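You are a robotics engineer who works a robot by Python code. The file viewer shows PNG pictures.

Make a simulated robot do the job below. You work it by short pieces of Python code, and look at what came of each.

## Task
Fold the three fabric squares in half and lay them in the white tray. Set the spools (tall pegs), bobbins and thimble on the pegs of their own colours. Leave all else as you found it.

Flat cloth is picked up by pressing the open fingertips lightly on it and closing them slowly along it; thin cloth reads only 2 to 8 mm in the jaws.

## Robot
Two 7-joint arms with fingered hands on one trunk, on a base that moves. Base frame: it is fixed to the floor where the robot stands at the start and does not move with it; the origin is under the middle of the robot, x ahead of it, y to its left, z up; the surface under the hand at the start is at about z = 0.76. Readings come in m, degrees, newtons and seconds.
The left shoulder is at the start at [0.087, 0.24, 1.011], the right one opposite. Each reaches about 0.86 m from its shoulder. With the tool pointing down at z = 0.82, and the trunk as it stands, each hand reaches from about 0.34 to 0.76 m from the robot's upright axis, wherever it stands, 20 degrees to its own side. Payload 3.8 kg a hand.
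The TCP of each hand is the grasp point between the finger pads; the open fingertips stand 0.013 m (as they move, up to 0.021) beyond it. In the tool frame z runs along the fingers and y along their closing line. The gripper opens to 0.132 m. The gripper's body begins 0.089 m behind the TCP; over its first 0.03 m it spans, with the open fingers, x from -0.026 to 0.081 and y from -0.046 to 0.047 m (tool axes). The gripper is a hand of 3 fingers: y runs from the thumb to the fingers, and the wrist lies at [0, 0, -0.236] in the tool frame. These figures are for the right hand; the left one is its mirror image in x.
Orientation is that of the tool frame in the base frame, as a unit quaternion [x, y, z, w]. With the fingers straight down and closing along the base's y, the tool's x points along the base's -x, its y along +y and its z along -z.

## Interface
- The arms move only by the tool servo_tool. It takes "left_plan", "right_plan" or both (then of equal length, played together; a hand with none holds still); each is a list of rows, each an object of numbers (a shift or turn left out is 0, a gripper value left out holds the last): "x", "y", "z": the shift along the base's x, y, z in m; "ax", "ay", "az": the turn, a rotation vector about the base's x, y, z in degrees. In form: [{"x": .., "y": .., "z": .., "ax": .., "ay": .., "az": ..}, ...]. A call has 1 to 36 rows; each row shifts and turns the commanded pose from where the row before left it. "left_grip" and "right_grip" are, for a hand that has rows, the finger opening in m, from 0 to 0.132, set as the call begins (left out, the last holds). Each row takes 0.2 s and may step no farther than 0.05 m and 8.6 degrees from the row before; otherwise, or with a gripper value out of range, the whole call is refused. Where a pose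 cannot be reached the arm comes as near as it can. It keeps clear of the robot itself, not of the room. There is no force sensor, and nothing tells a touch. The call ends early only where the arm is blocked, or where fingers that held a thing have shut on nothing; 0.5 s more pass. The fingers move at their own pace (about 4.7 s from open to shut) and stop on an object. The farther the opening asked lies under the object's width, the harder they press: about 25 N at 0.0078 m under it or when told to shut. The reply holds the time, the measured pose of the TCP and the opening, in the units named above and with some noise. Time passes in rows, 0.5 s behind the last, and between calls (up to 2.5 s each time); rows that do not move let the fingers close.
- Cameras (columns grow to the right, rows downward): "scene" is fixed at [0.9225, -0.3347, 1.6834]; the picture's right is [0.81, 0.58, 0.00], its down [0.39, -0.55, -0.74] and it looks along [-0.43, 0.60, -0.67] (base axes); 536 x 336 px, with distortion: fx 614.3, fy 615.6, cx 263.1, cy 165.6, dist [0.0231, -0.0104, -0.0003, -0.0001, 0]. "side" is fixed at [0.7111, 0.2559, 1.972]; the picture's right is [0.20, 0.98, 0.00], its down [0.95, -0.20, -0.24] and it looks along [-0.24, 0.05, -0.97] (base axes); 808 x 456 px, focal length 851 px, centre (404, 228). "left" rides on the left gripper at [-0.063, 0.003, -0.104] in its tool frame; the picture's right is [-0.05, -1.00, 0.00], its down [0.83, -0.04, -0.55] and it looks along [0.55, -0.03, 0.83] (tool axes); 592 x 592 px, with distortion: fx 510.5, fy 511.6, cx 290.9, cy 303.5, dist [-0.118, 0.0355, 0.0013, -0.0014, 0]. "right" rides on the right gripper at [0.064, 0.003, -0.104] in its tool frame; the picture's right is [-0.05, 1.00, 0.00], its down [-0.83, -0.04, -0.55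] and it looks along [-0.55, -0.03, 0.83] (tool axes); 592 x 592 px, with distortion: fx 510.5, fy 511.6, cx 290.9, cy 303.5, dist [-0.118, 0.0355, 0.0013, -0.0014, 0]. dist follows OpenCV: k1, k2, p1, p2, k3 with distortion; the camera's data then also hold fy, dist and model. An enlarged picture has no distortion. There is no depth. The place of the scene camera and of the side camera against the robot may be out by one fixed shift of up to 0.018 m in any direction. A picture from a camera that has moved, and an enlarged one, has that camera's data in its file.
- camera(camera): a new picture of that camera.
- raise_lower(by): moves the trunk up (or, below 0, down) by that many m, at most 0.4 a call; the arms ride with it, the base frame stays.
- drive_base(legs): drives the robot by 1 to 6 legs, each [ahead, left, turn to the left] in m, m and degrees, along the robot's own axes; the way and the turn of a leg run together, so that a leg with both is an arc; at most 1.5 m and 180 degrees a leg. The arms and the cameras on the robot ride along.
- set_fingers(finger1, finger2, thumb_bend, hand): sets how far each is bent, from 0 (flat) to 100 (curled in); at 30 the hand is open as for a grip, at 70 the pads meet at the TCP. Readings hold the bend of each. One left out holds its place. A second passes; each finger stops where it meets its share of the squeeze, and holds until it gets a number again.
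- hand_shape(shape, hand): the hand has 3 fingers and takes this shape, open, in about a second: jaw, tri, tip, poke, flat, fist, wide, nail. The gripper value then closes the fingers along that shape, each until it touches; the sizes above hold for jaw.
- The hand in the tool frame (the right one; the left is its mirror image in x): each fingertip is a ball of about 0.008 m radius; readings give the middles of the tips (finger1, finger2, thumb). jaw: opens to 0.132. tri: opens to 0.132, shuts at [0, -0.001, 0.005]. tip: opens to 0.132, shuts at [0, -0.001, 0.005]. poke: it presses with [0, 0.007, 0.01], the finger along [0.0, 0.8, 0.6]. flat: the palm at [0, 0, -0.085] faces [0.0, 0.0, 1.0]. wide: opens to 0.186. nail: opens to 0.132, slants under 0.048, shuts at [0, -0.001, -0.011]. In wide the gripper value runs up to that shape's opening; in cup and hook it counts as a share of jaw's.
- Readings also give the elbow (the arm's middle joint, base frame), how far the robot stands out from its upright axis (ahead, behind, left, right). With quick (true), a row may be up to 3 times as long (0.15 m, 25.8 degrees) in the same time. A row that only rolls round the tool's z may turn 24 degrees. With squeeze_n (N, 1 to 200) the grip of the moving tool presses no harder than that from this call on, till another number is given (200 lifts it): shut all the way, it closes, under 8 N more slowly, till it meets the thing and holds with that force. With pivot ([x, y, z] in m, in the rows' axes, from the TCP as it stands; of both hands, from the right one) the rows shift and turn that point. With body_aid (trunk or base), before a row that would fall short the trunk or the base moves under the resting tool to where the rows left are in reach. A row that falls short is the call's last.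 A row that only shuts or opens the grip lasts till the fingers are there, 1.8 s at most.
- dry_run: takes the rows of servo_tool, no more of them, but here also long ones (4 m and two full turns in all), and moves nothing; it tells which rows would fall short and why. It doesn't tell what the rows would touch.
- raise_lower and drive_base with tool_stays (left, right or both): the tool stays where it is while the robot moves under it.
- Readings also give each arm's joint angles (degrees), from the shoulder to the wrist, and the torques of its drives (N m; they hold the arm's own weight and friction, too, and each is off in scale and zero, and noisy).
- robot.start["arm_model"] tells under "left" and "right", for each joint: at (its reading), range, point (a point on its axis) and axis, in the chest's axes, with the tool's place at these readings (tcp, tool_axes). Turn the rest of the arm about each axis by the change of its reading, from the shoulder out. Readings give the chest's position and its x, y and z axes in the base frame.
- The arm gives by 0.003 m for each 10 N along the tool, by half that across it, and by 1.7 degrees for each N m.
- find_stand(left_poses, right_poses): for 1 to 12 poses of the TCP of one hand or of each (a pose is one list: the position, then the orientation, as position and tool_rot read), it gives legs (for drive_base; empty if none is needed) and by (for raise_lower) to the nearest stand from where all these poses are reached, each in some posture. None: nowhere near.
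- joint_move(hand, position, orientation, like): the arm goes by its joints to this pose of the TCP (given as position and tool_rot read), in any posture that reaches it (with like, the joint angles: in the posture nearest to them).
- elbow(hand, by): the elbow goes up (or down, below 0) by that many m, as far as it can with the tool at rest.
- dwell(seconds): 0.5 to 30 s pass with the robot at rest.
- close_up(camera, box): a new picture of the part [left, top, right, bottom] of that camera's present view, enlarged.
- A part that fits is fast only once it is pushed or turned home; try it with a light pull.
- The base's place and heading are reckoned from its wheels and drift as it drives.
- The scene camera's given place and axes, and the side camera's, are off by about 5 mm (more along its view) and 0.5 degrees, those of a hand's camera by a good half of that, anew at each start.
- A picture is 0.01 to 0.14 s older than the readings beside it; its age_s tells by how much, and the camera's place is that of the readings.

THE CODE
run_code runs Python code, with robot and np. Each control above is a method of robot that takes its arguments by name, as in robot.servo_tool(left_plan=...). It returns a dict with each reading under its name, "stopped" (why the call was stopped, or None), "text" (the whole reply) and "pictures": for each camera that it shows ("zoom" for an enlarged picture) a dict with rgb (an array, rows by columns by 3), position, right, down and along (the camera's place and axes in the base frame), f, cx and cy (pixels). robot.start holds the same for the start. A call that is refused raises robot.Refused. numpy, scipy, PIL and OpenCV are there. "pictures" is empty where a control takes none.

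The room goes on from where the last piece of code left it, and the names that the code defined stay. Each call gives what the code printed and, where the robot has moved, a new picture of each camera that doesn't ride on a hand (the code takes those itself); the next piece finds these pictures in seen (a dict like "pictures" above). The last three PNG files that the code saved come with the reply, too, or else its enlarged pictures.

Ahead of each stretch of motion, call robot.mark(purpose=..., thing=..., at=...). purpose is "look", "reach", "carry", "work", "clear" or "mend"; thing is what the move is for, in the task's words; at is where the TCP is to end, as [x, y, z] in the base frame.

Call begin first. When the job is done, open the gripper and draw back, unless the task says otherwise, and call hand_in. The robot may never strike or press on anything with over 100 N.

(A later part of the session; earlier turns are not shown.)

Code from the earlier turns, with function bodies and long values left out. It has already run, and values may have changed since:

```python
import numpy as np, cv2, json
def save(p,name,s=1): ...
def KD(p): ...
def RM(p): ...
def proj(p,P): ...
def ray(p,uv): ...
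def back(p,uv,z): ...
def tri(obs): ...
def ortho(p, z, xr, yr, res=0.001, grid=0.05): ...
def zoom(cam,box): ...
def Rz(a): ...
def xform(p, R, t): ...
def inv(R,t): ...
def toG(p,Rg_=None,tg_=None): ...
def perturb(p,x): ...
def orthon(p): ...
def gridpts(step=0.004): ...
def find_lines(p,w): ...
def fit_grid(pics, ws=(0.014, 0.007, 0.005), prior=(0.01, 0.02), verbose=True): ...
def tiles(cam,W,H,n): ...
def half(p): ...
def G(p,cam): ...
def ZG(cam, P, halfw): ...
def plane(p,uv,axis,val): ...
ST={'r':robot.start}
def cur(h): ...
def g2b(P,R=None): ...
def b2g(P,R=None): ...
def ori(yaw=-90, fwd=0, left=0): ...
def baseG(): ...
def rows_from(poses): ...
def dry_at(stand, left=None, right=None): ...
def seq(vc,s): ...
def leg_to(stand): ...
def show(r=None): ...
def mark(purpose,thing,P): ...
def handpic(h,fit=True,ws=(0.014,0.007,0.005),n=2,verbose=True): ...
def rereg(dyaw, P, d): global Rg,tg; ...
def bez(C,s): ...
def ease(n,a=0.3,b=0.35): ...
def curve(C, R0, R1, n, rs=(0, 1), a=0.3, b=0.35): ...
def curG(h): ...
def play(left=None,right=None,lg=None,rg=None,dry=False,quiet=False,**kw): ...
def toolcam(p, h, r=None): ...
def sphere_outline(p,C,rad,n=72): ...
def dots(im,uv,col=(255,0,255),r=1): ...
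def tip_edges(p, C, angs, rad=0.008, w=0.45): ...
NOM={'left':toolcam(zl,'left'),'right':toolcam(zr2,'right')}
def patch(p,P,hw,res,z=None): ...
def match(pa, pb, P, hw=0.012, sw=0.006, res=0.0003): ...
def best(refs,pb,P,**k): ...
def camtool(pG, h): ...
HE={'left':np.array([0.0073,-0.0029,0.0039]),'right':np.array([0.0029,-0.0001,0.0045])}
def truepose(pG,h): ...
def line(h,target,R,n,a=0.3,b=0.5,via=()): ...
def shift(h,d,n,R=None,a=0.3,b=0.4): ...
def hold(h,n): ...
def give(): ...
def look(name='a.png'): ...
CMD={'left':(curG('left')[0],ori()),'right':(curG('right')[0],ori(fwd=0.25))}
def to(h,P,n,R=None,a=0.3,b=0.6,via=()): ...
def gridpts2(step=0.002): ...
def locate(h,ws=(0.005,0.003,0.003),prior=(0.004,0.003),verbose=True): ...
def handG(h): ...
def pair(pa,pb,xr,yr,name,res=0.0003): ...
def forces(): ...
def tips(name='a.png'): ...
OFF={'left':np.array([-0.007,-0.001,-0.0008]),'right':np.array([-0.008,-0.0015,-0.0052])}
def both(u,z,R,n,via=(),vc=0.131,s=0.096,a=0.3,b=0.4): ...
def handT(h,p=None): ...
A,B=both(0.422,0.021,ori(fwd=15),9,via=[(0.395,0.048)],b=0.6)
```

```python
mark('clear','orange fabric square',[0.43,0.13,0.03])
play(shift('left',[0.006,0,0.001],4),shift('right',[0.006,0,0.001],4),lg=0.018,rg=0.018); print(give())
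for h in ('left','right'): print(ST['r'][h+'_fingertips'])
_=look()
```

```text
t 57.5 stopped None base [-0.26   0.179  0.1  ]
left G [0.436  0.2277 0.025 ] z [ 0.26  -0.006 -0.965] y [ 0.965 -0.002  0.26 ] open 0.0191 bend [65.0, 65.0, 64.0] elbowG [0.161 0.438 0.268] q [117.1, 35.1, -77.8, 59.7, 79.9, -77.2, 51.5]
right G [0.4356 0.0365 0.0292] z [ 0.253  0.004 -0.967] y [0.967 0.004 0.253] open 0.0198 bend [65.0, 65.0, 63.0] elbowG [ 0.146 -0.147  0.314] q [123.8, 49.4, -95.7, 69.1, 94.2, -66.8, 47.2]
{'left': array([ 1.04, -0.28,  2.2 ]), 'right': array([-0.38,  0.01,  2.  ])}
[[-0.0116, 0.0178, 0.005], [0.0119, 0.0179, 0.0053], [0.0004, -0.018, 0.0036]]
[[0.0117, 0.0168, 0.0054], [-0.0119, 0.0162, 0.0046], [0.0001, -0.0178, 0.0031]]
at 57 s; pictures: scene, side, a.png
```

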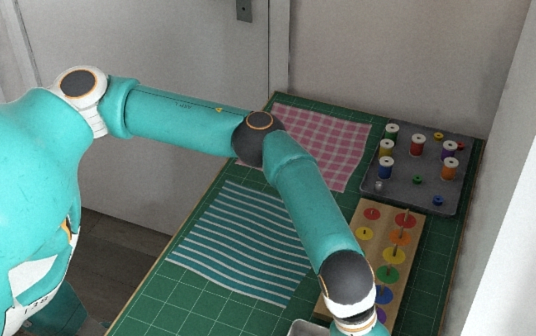

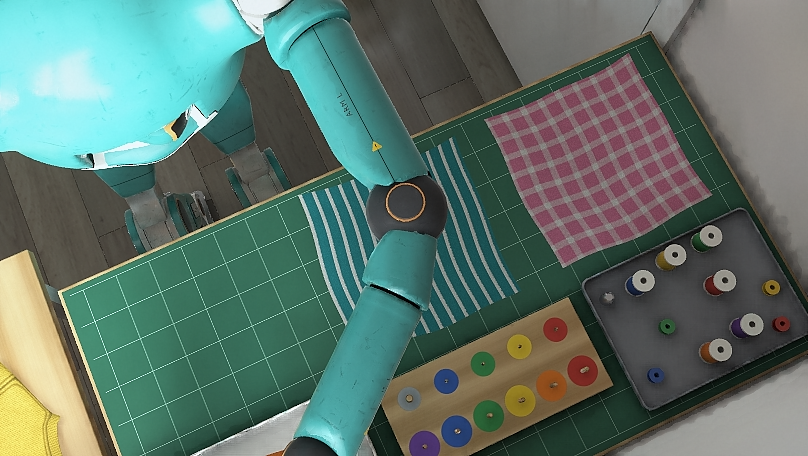

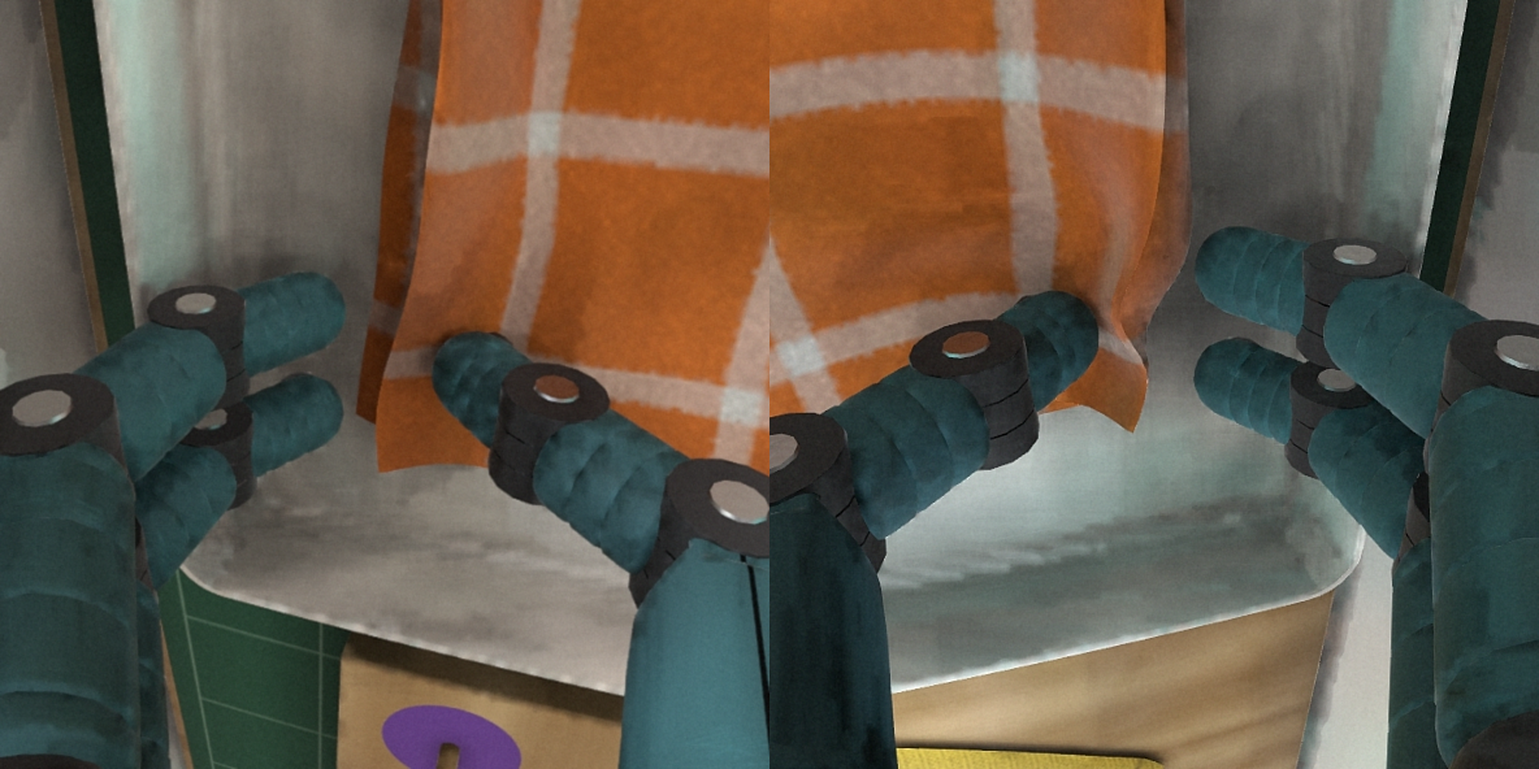

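```python
A=line('left',[0.33,0.405,0.17],ori(yaw=-91,fwd=6),12,via=[[0.428,0.227,0.08],[0.39,0.24,0.16]],b=0.3)
B=line('right',[0.33,0.212,0.17],ori(yaw=-91,fwd=6),12,via=[[0.428,0.035,0.08],[0.39,0.048,0.16]],b=0.3)
print(np.array([p for p,_ in A])[:7]+OFF['left'])
mark('clear','orange fabric square',[0.33,0.31,0.17])
play(A,B); print(give())
pg,x=locate('right'); P,R=truepose(pg,'right'); print(P-CMD['right'][0])
save(pg,'a.png',1.5); save(ortho(pg,0.006,(0.26,0.5),(-0.05,0.3),0.0003,0.02),'b.png')
```

```text
[[0.428  0.227  0.022 ]
 [0.4278 0.2271 0.0285]
 [0.426  0.2281 0.0465]
 [0.42   0.2326 0.0719]
 [0.41   0.2431 0.0979]
 [0.3978 0.2595 0.1199]
 [0.3849 0.2805 0.137 ]]
t 60.3 stopped None base [-0.26   0.179  0.1  ]
left G [0.3376 0.4067 0.1705] z [ 0.105 -0.004 -0.994] y [ 0.994 -0.015  0.105] open 0.0172 bend [65.0, 65.0, 65.0] elbowG [0.093 0.601 0.342] q [122.5, 68.9, -70.2, 86.4, 97.0, -96.9, 45.3]
right G [0.3379 0.2133 0.1761] z [ 0.103  0.005 -0.995] y [ 0.995 -0.011  0.103] open 0.0184 bend [65.0, 64.0, 65.0] elbowG [ 0.139 -0.03   0.394] q [141.5, 32.0, -90.7, 62.5, 109.3, -87.9, 60.3]
{'left': array([ 0.57,  0.65, -0.3 ]), 'right': array([-0.11, -0.17,  0.9 ])}
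n 285 med|r| mm 0.017 rot deg [-0.26  0.23 -0.16] shift mm [ 3.4  0.4 -2. ] sd [0.4 0.2 0.3]
[-0.0047 -0.0016 -0.0069]
at 60 s; pictures: scene, side, a.png, b.png
```

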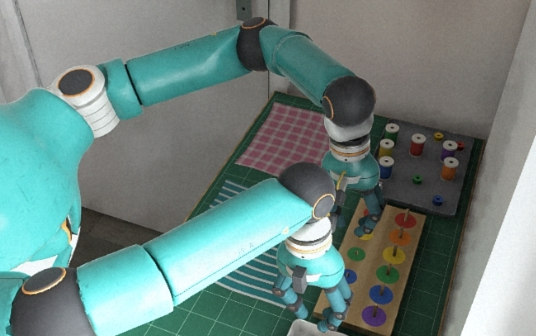

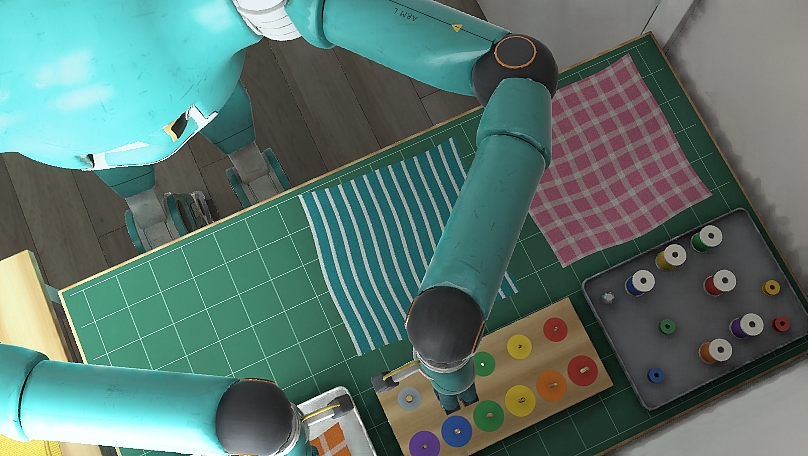

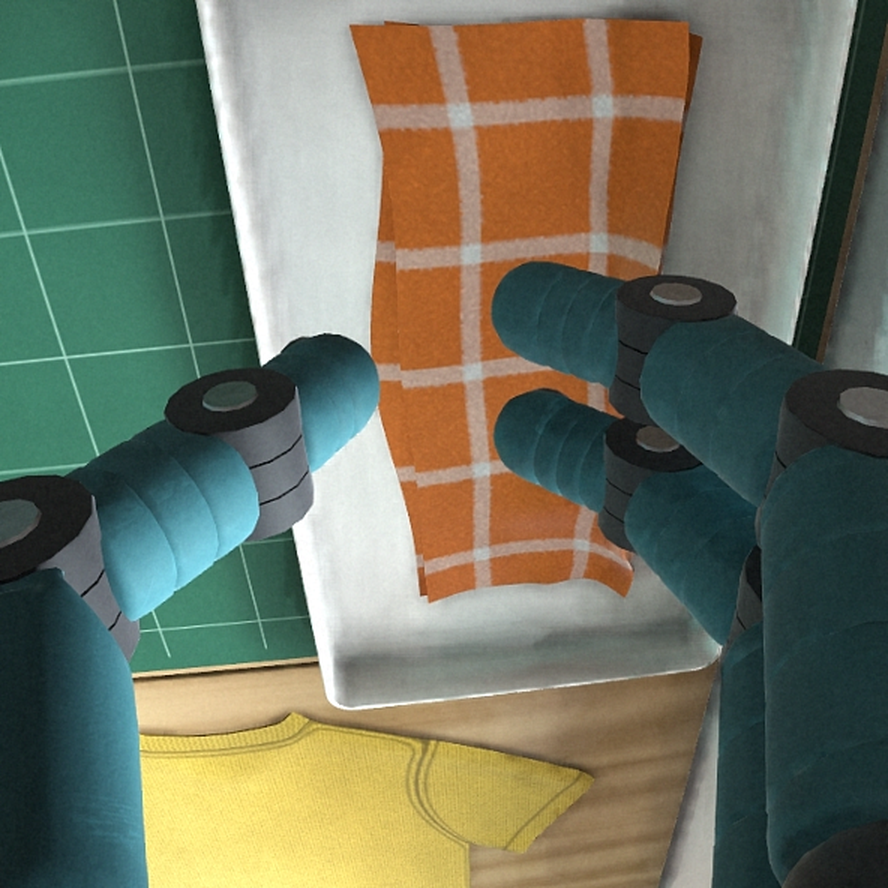

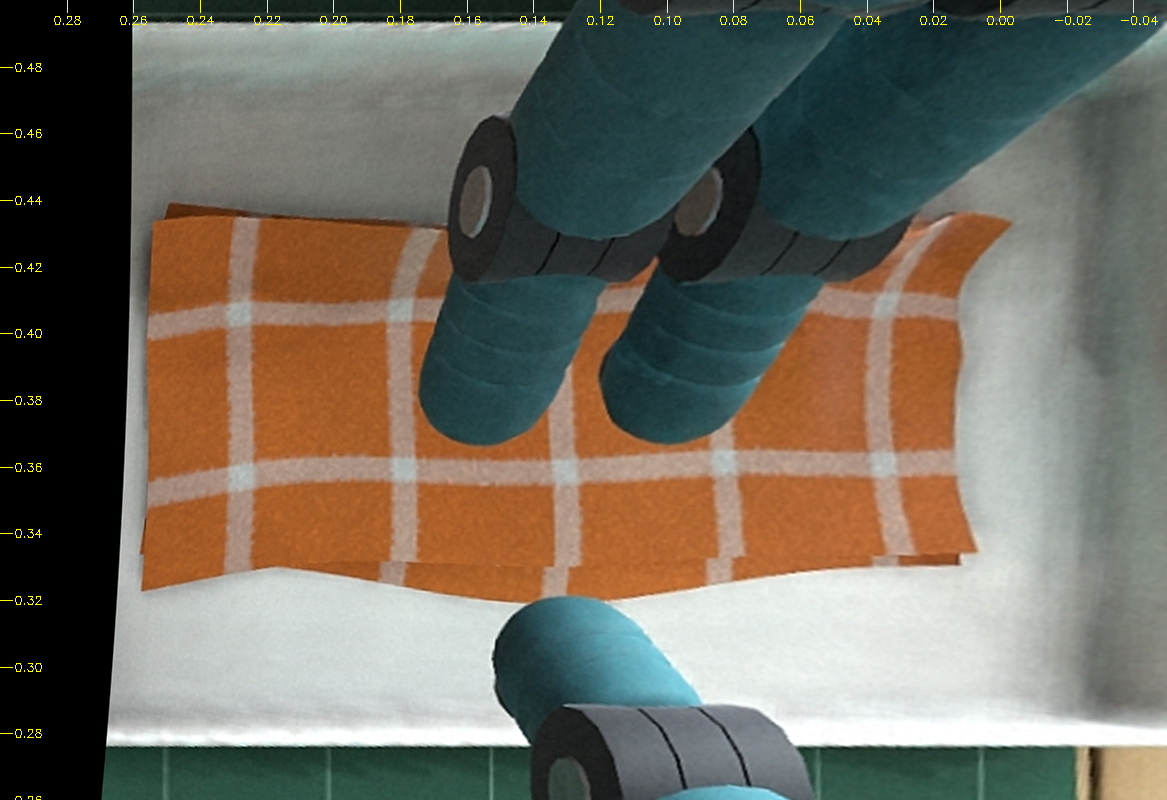

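```python
A=line('left',[0.140,0.544,0.045],ori(yaw=-93.4,fwd=0.5,left=0.5),12,via=[[0.19,0.53,0.16],[0.14,0.544,0.11]],a=0.2,b=0.5)
B=line('right',[0.128,0.351,0.045],ori(yaw=-93.4,fwd=0.6),12,via=[[0.18,0.337,0.16],[0.128,0.351,0.11]],a=0.2,b=0.5)
mark('reach','striped fabric square',[0.134,0.448,0.0125])
play(A,B,lg=0.034,rg=0.034); print(give())
def sync(hands=('left','right'),name='a.png'):
    ims=[]
    for h in hands:
        pg,x=locate(h); P,R=truepose(pg,h); OFF[h]=P-CMD[h][0]; LAST[h]=pg
        print(h,'true',P,'OFF',(OFF[h]*1000).round(2),'z',R.as_matrix()[:,2],'y',R.as_matrix()[:,1]); ims.append(pg['rgb'])
    save(np.hstack(ims),name,1.3)
LAST={}
sync()
```

```text
t 63.0 stopped None base [-0.26   0.179  0.1  ]
left G [0.1481 0.545  0.0459] z [ 0.011  0.006 -1.   ] y [ 0.998 -0.063  0.01 ] open 0.034 bend [60.0, 60.0, 60.0] elbowG [-0.089  0.72   0.344] q [99.4, 107.8, -72.8, 126.1, 98.5, -76.7, 39.2]
right G [0.1355 0.352  0.05  ] z [ 0.012  0.001 -1.   ] y [ 0.999 -0.053  0.012] open 0.0338 bend [60.0, 60.0, 60.0] elbowG [0.13  0.062 0.359] q [139.7, 14.5, -92.4, 83.8, 108.1, -74.1, 98.1]
{'left': array([1.14, 0.01, 0.1 ]), 'right': array([-0.5 , -0.49, -0.2 ])}
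n 89 med|r| mm 0.013 rot deg [ 0.06 -0.35  0.03] shift mm [ 0.6 -0.2 -0.4] sd [0.5 0.5 0.4]
left true [0.1428 0.544  0.045 ] OFF [-4.2  -0.98 -0.8 ] z [ 0.0147 -0.0047 -0.9999] y [ 0.998  -0.0615  0.015 ]
n 685 med|r| mm 0.030 rot deg [-0.1   0.32 -0.16] shift mm [ 2.2 -0.8 -0.2] sd [0.1 0.  0.1]
right true [0.1293 0.3496 0.0443] OFF [-6.67 -2.87 -5.95] z [-0.0026 -0.0006 -1.    ] y [ 0.9993 -0.038  -0.0026]
at 63 s; pictures: scene, side, a.png
```

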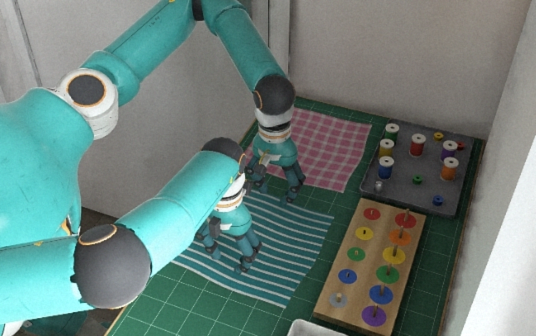

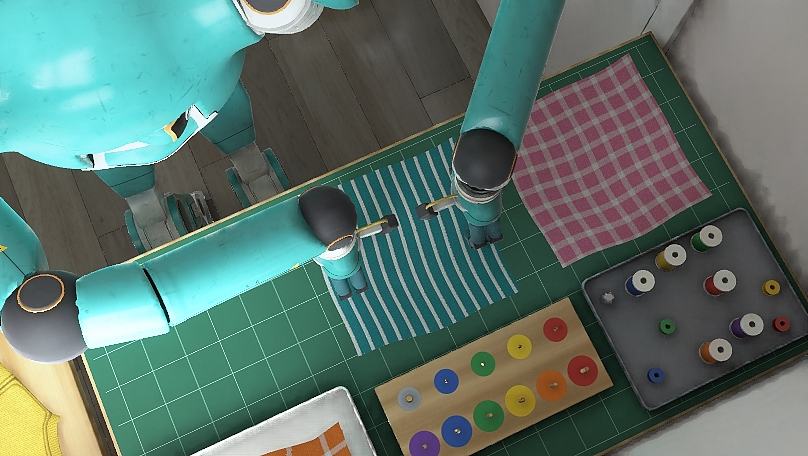

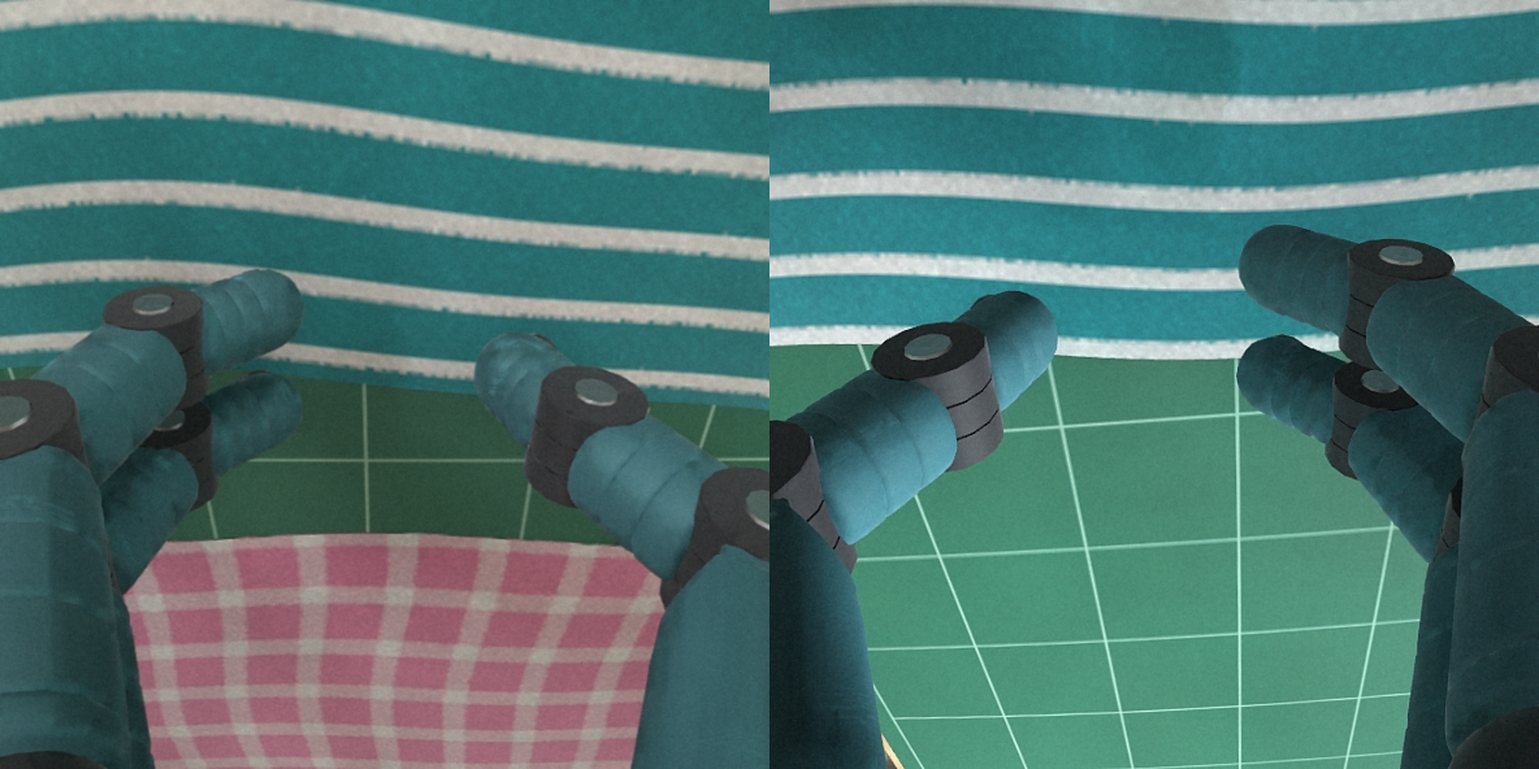

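```python
play(line('left',[0.140,0.544,0.0120],ori(yaw=-93.4,fwd=0.1,left=0.5),6,b=0.7),line('right',[0.128,0.351,0.0107],ori(yaw=-94,fwd=0.7),6,b=0.7),quiet=True); print(give())
for h in ('left','right'): print(ST['r'][h+'_fingertips'])
mark('work','striped fabric square',[0.134,0.448,0.0125])
play(hold('left',1),hold('right',1),lg=0.016,rg=0.016,squeeze_n=14); print(give())
for h in ('left','right'): print(ST['r'][h+'_fingertips'])
tips(); save(ZG('side',[0.135,0.45,0.02],0.26),'c.png',1.5)
```

```text
{'left': array([1.17, 0.47, 2.4 ]), 'right': array([ 0.26, -0.29,  2.25])}
[[-0.0115, 0.0257, 0.0052], [0.0112, 0.0245, 0.0054], [0.0007, -0.0258, 0.0044]]
[[0.0116, 0.0252, 0.0053], [-0.0118, 0.0243, 0.0053], [0.0002, -0.0271, 0.0036]]
t 66.6 stopped stopped in row 1 (right hand): the held thing left the tool; the commanded pose is now the measured one base [-0.26   0.179  0.1  ]
left G [0.1452 0.5447 0.015 ] z [ 0.003  0.002 -1.   ] y [ 0.998 -0.061  0.003] open 0.0154 bend [66.0, 67.0, 65.0] elbowG [-0.081  0.72   0.338] q [95.8, 106.4, -74.9, 126.2, 94.9, -72.5, 40.3]
right G [0.1343 0.3534 0.0188] z [ 0.012  0.001 -1.   ] y [ 0.998 -0.061  0.012] open 0.0176 bend [65.0, 65.0, 64.0] elbowG [0.13  0.067 0.345] q [137.7, 12.8, -95.3, 83.5, 106.4, -70.8, 99.3]
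{'left': array([ 0.99, -0.31,  2.2 ]), 'right': array([-0.39, -0.45,  2.15])}
[[-0.0121, 0.0157, 0.0051], [0.0118, 0.0139, 0.005], [-0.0002, -0.0154, 0.0028]]
[[0.0121, 0.0155, 0.0041], [-0.0112, 0.0159, 0.0052], [-0.0001, -0.0181, 0.0041]]
at 67 s; pictures: scene, side, a.png, c.png
```

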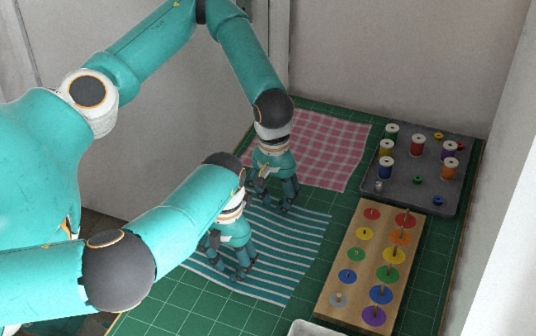

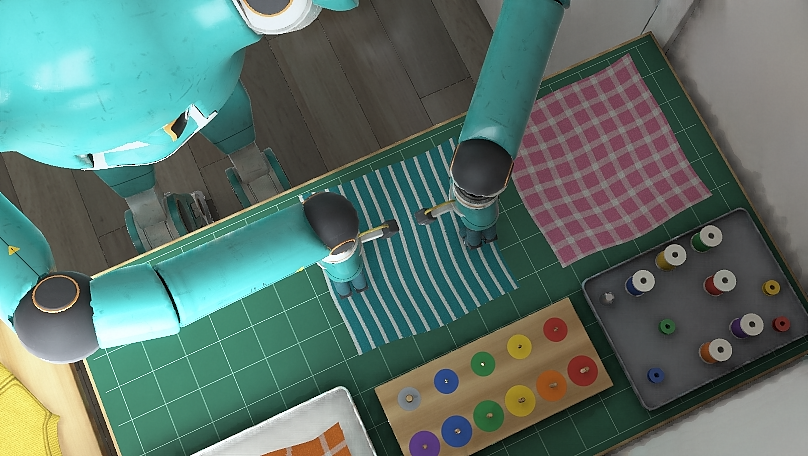

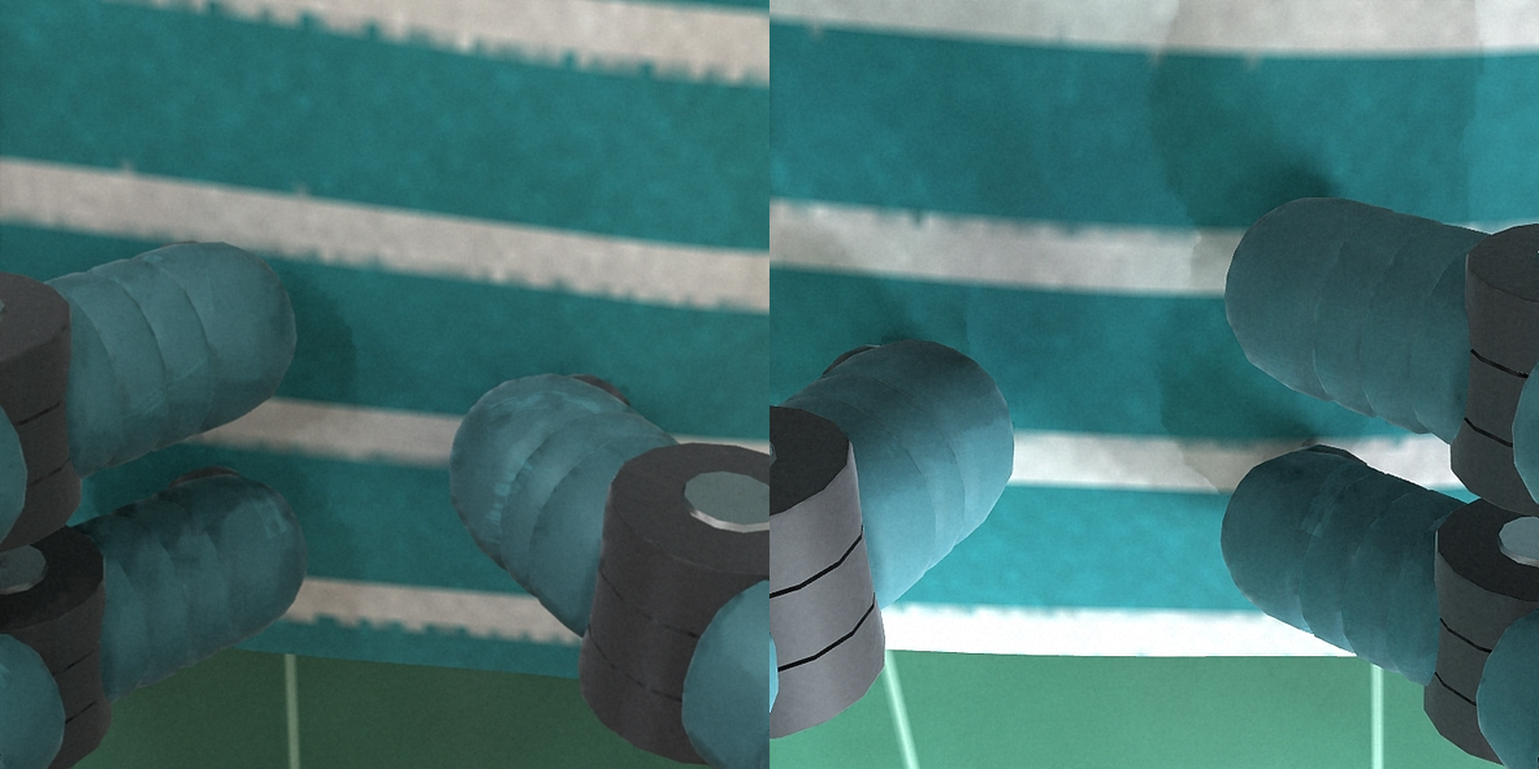

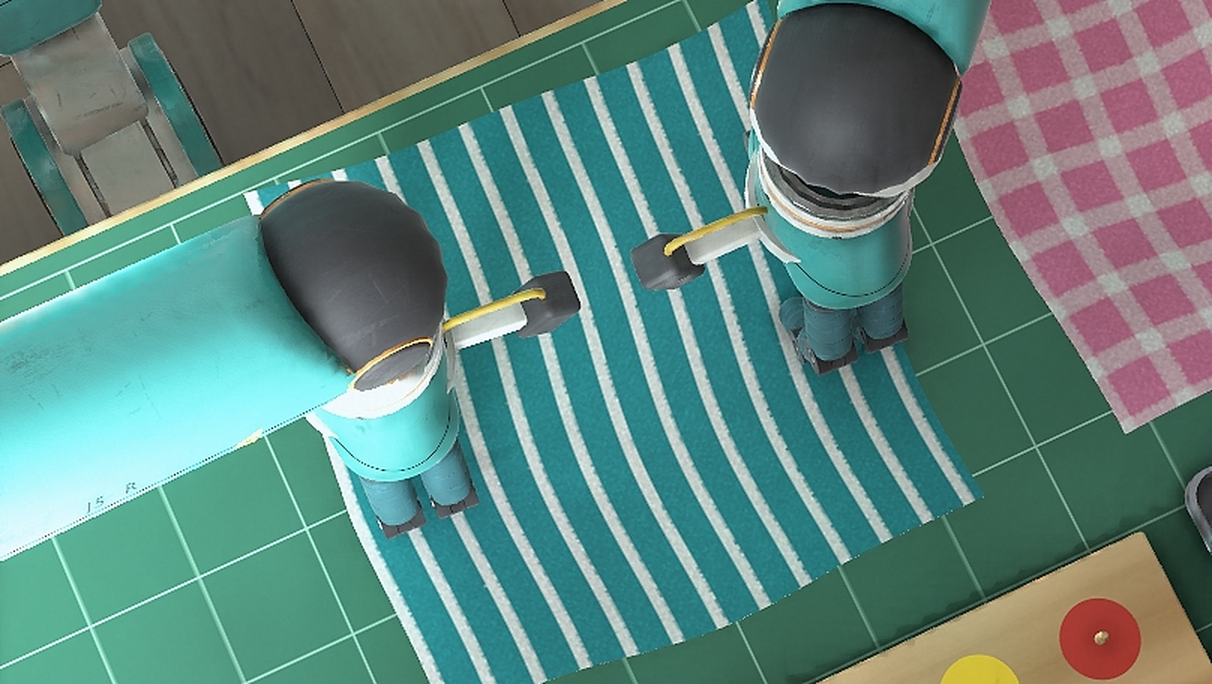

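```python
CMD={'left':(curG('left')[0],CMD['left'][1]),'right':(curG('right')[0],CMD['right'][1])}
mark('mend','striped fabric square',[0.129,0.448,0.02])
def lift_open(h,d,n): 
    a=shift(h,[0,0,d[2]],1,a=0.01,b=0.01); p=a[-1][0]
    return a+curve([p,p+[d[0],d[1],0]],a[-1][1],a[-1][1],n)[1:]
play(shift('left',[0,0,0.007],1),shift('right',[0,0,0.007],1),quiet=True)
play(shift('left',[-0.006,0.001,0],6),shift('right',[-0.003,0,0],6),lg=0.064,rg=0.064); g=give(); print(g)
for h in ('left','right'): CMD[h]=(CMD[h][0]+[0,0,g[h][2]/1000],CMD[h][1])
sync()
save(ortho(ZG('side',[0.135,0.45,0.02],0.33),0.0007,(-0.02,0.29),(0.29,0.62),0.0003,0.02),'b.png')
```

```text
t 69.5 stopped None base [-0.26   0.179  0.1  ]
left G [0.1385 0.5462 0.0196] z [ 0.002  0.004 -1.   ] y [ 0.998 -0.061  0.002] open 0.0636 bend [51.0, 51.0, 50.0] elbowG [-0.088  0.721  0.342] q [95.8, 107.8, -74.4, 127.5, 95.6, -72.7, 40.1]
right G [0.1321 0.3535 0.0248] z [ 0.012  0.001 -1.   ] y [ 0.998 -0.061  0.012] open 0.0634 bend [51.0, 51.0, 51.0] elbowG [0.13  0.067 0.348] q [138.2, 13.1, -94.7, 84.0, 106.7, -71.4, 99.6]
{'left': array([-0.72,  0.55, -2.4 ]), 'right': array([ 0.77,  0.11, -1.  ])}
n 119 med|r| mm 0.011 rot deg [-0.01 -0.39  0.03] shift mm [ 0.9 -0.4 -0.4] sd [0.3 0.4 0.5]
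left true [0.1336 0.5448 0.0189] OFF [-5.62 -0.89 -0.71] z [ 0.0072 -0.0078 -0.9999] y [ 0.9981 -0.061   0.0076]
n 509 med|r| mm 0.032 rot deg [-0.07  0.35 -0.17] shift mm [ 1.8 -0.9 -0.2] sd [0.1 0.1 0.1]
right true [0.1255 0.3511 0.0188] OFF [-5.8  -2.31 -5.98] z [-0.0025  0.0006 -1.    ] y [ 0.9989 -0.0466 -0.0025]
at 70 s; pictures: scene, side, a.png, b.png
```

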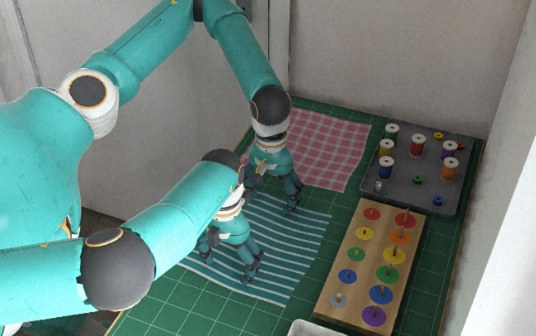

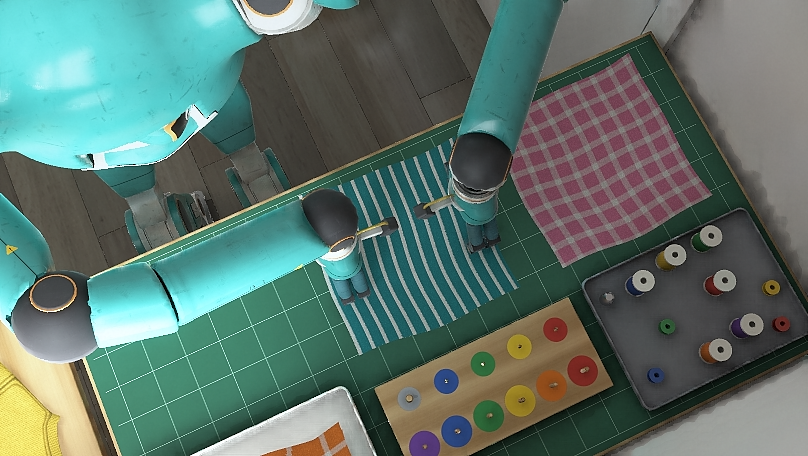

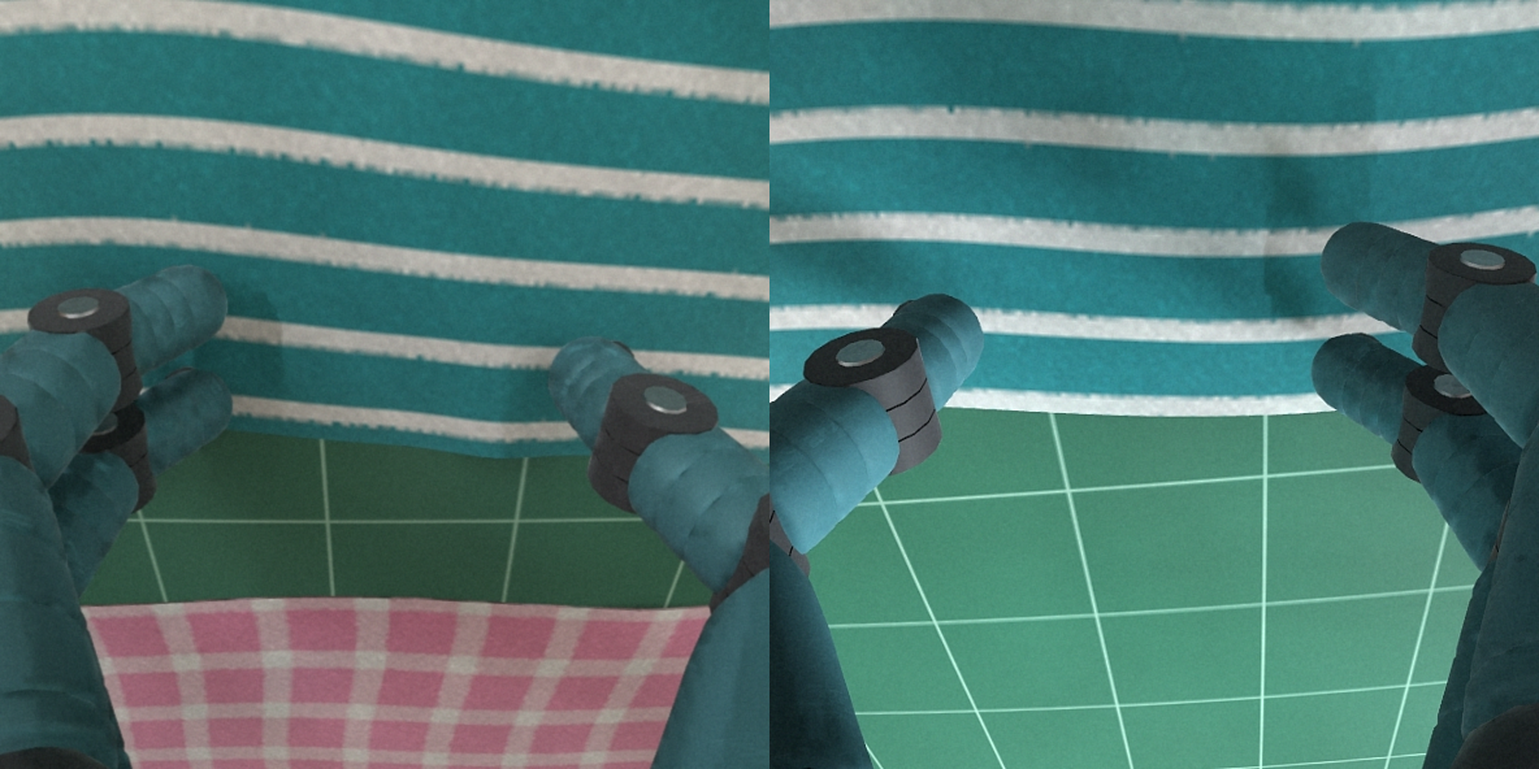

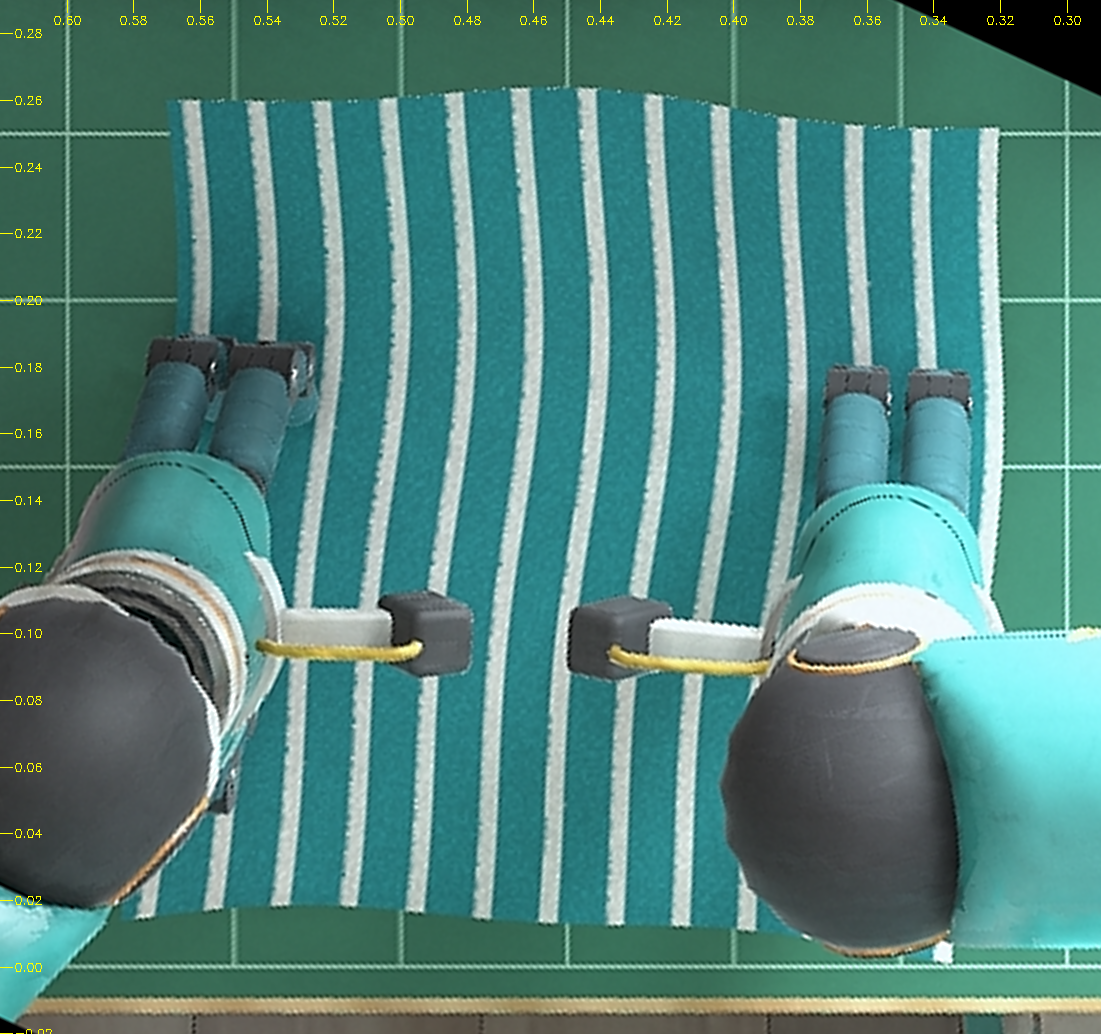

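```python
play(line('left',[0.137,0.545,0.0120],ori(yaw=-93.4,fwd=0.3,left=0.5),3),line('right',[0.128,0.350,0.0107],ori(yaw=-94,fwd=0.9),3),quiet=True); print(give())
for h in ('left','right'): print(ST['r'][h+'_fingertips'])
mark('work','striped fabric square',[0.134,0.448,0.0125])
play(hold('left',1),None,lg=0.036,squeeze_n=7.5); print(give())
for h in ('left','right'): print(ST['r'][h+'_fingertips'])
_=look(); save(ortho(ZG('side',[0.135,0.45,0.02],0.33),0.0007,(-0.02,0.29),(0.29,0.62),0.0003,0.02),'b.png')
save(ZG('scene',[0.135,0.5,0.01],0.14),'c.png',2)
```

```text
{'left': array([-1.24,  0.06,  2.39]), 'right': array([-0.03,  0.2 ,  1.92])}
[[-0.0116, 0.0395, 0.005], [0.0124, 0.0387, 0.0056], [-0.0008, -0.0411, 0.004]]
[[0.0121, 0.0397, 0.0051], [-0.0113, 0.0396, 0.0048], [0.0003, -0.0407, 0.0042]]
t 71.6 stopped None base [-0.26   0.179  0.1  ]
left G [0.1418 0.5463 0.0142] z [ 0.003  0.002 -1.   ] y [ 0.998 -0.061  0.003] open 0.038 bend [61.0, 60.0, 59.0] elbowG [-0.085  0.72   0.339] q [95.2, 107.0, -74.7, 126.8, 94.9, -72.1, 40.2]
right G [0.1339 0.3526 0.0185] z [ 0.016  0.002 -1.   ] y [ 0.998 -0.061  0.016] open 0.0642 bend [51.0, 51.0, 50.0] elbowG [0.131 0.067 0.345] q [137.6, 12.9, -95.2, 84.0, 105.9, -70.9, 99.8]
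{'left': array([-0.86,  0.39,  1.49]), 'right': array([0.09, 0.27, 1.82])}
[[-0.0122, 0.0237, 0.0039], [0.0115, 0.0265, 0.0048], [0.0, -0.0232, 0.0023]]
[[0.0121, 0.0397, 0.0051], [-0.0113, 0.0396, 0.0048], [0.0003, -0.0407, 0.0042]]
at 72 s; pictures: scene, side, a.png, b.png, c.png
```

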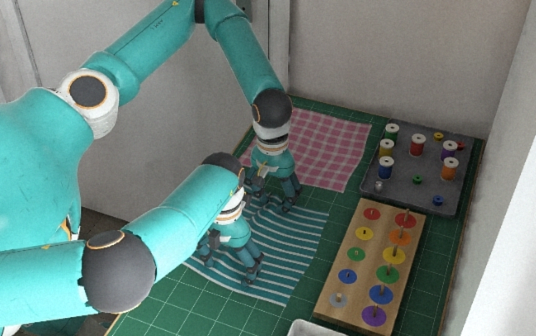

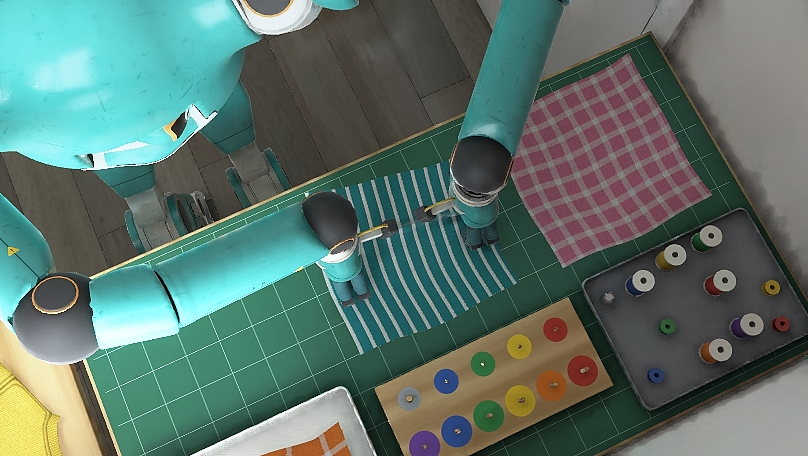

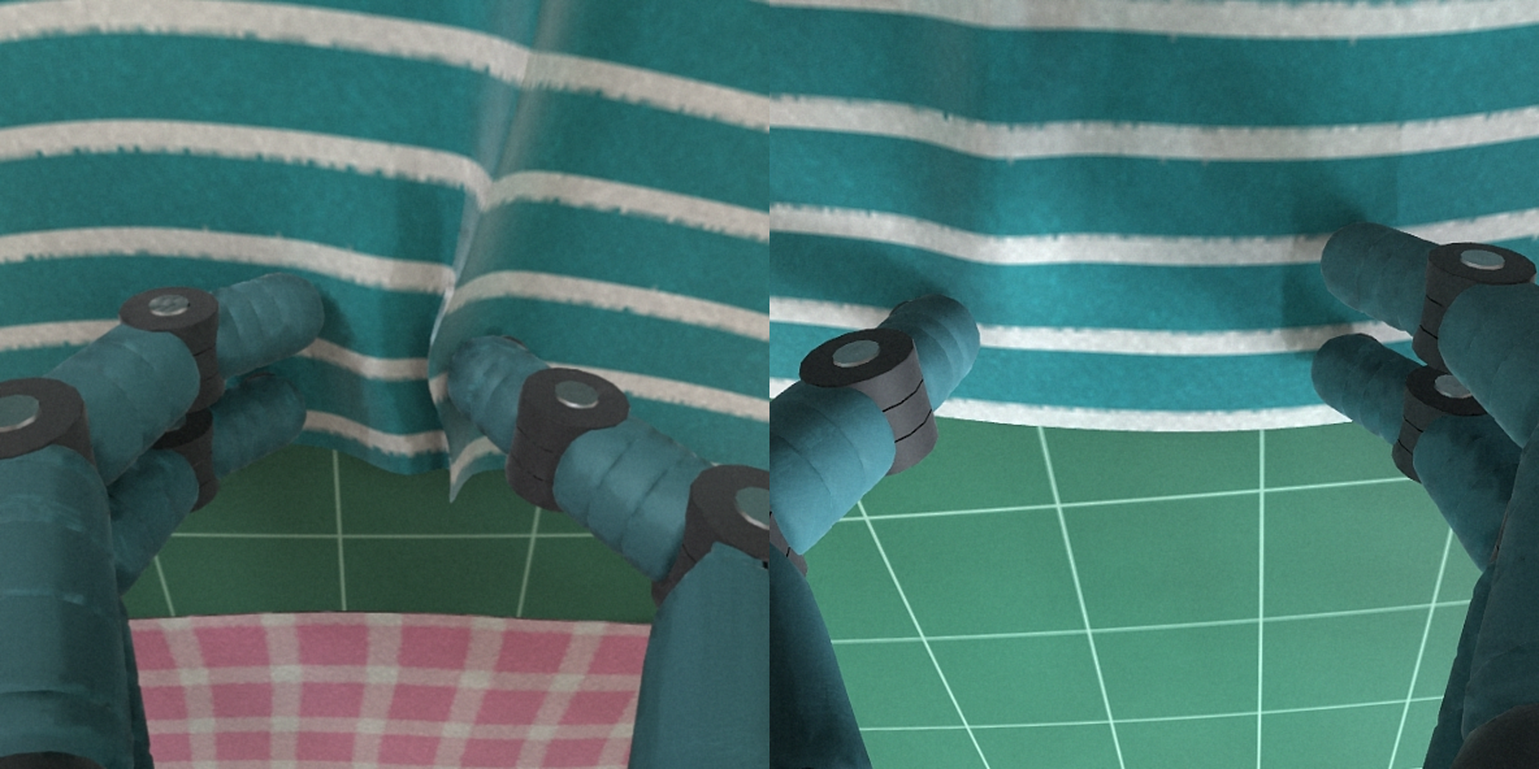

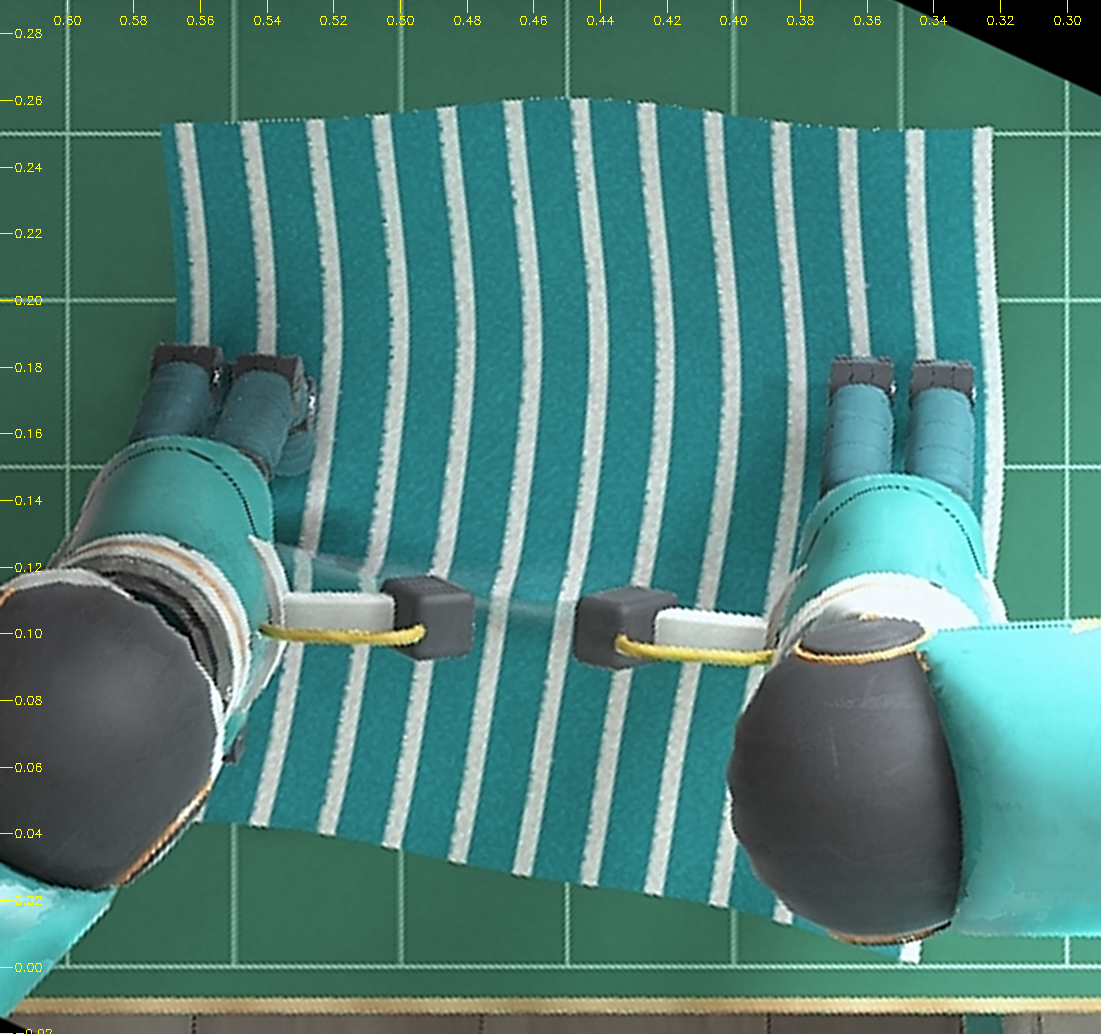

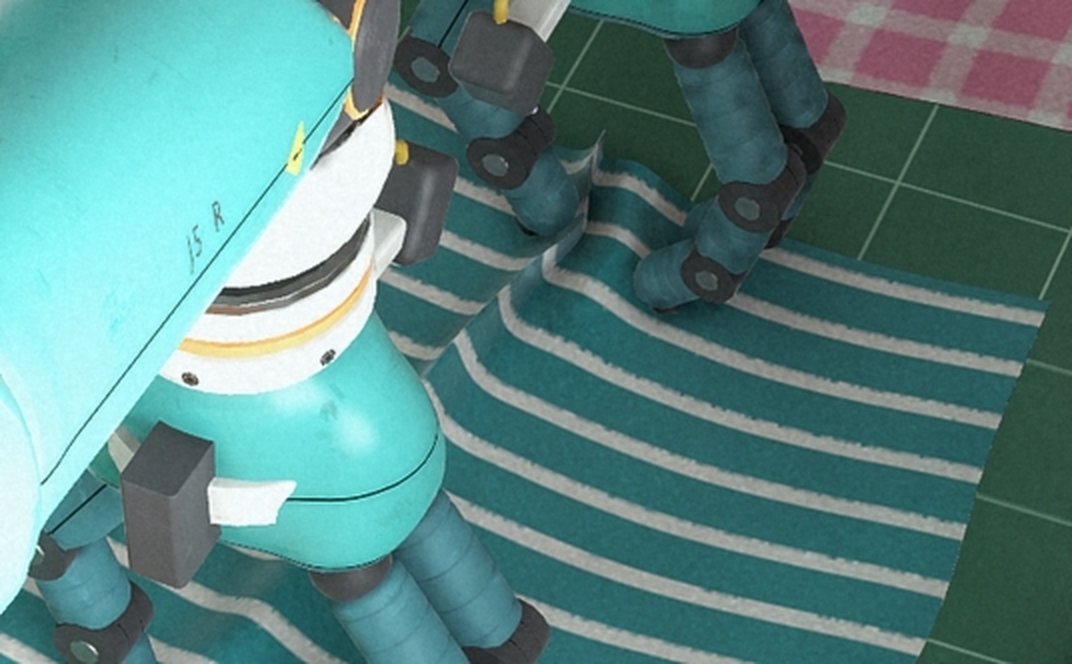

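```python
play(shift('left',[-0.004,0,-0.0005],4),hold('right',4),lg=0.018,rg=0.034,squeeze_n=7.5); print(give())
for h in ('left','right'): print(ST['r'][h+'_fingertips'])
tips(); save(ortho(ZG('side',[0.135,0.45,0.02],0.33),0.0007,(-0.02,0.29),(0.29,0.62),0.0003,0.02),'b.png')
save(ZG('scene',[0.135,0.46,0.01],0.16),'c.png',2)
```

```text
t 74.0 stopped None base [-0.26   0.179  0.1  ]
left G [0.1396 0.5459 0.0141] z [ 0.009  0.004 -1.   ] y [ 0.998 -0.063  0.009] open 0.018 bend [67.0, 65.0, 65.0] elbowG [-0.087  0.72   0.34 ] q [95.1, 107.5, -74.6, 127.5, 94.5, -71.8, 40.5]
right G [0.1346 0.3526 0.0182] z [ 0.019  0.002 -1.   ] y [ 0.998 -0.061  0.019] open 0.0289 bend [63.0, 59.0, 63.0] elbowG [0.131 0.067 0.344] q [137.6, 12.9, -95.2, 84.0, 105.8, -70.8, 99.8]
{'left': array([ 0.99, -0.04,  1.89]), 'right': array([0.82, 0.31, 1.52])}
[[-0.0123, 0.0131, 0.0041], [0.0121, 0.017, 0.0043], [0.0003, -0.0137, 0.0038]]
[[0.0124, 0.0198, 0.0052], [-0.0122, 0.027, 0.0048], [-0.0004, -0.02, 0.0037]]
at 74 s; pictures: scene, side, a.png, b.png, c.png
```

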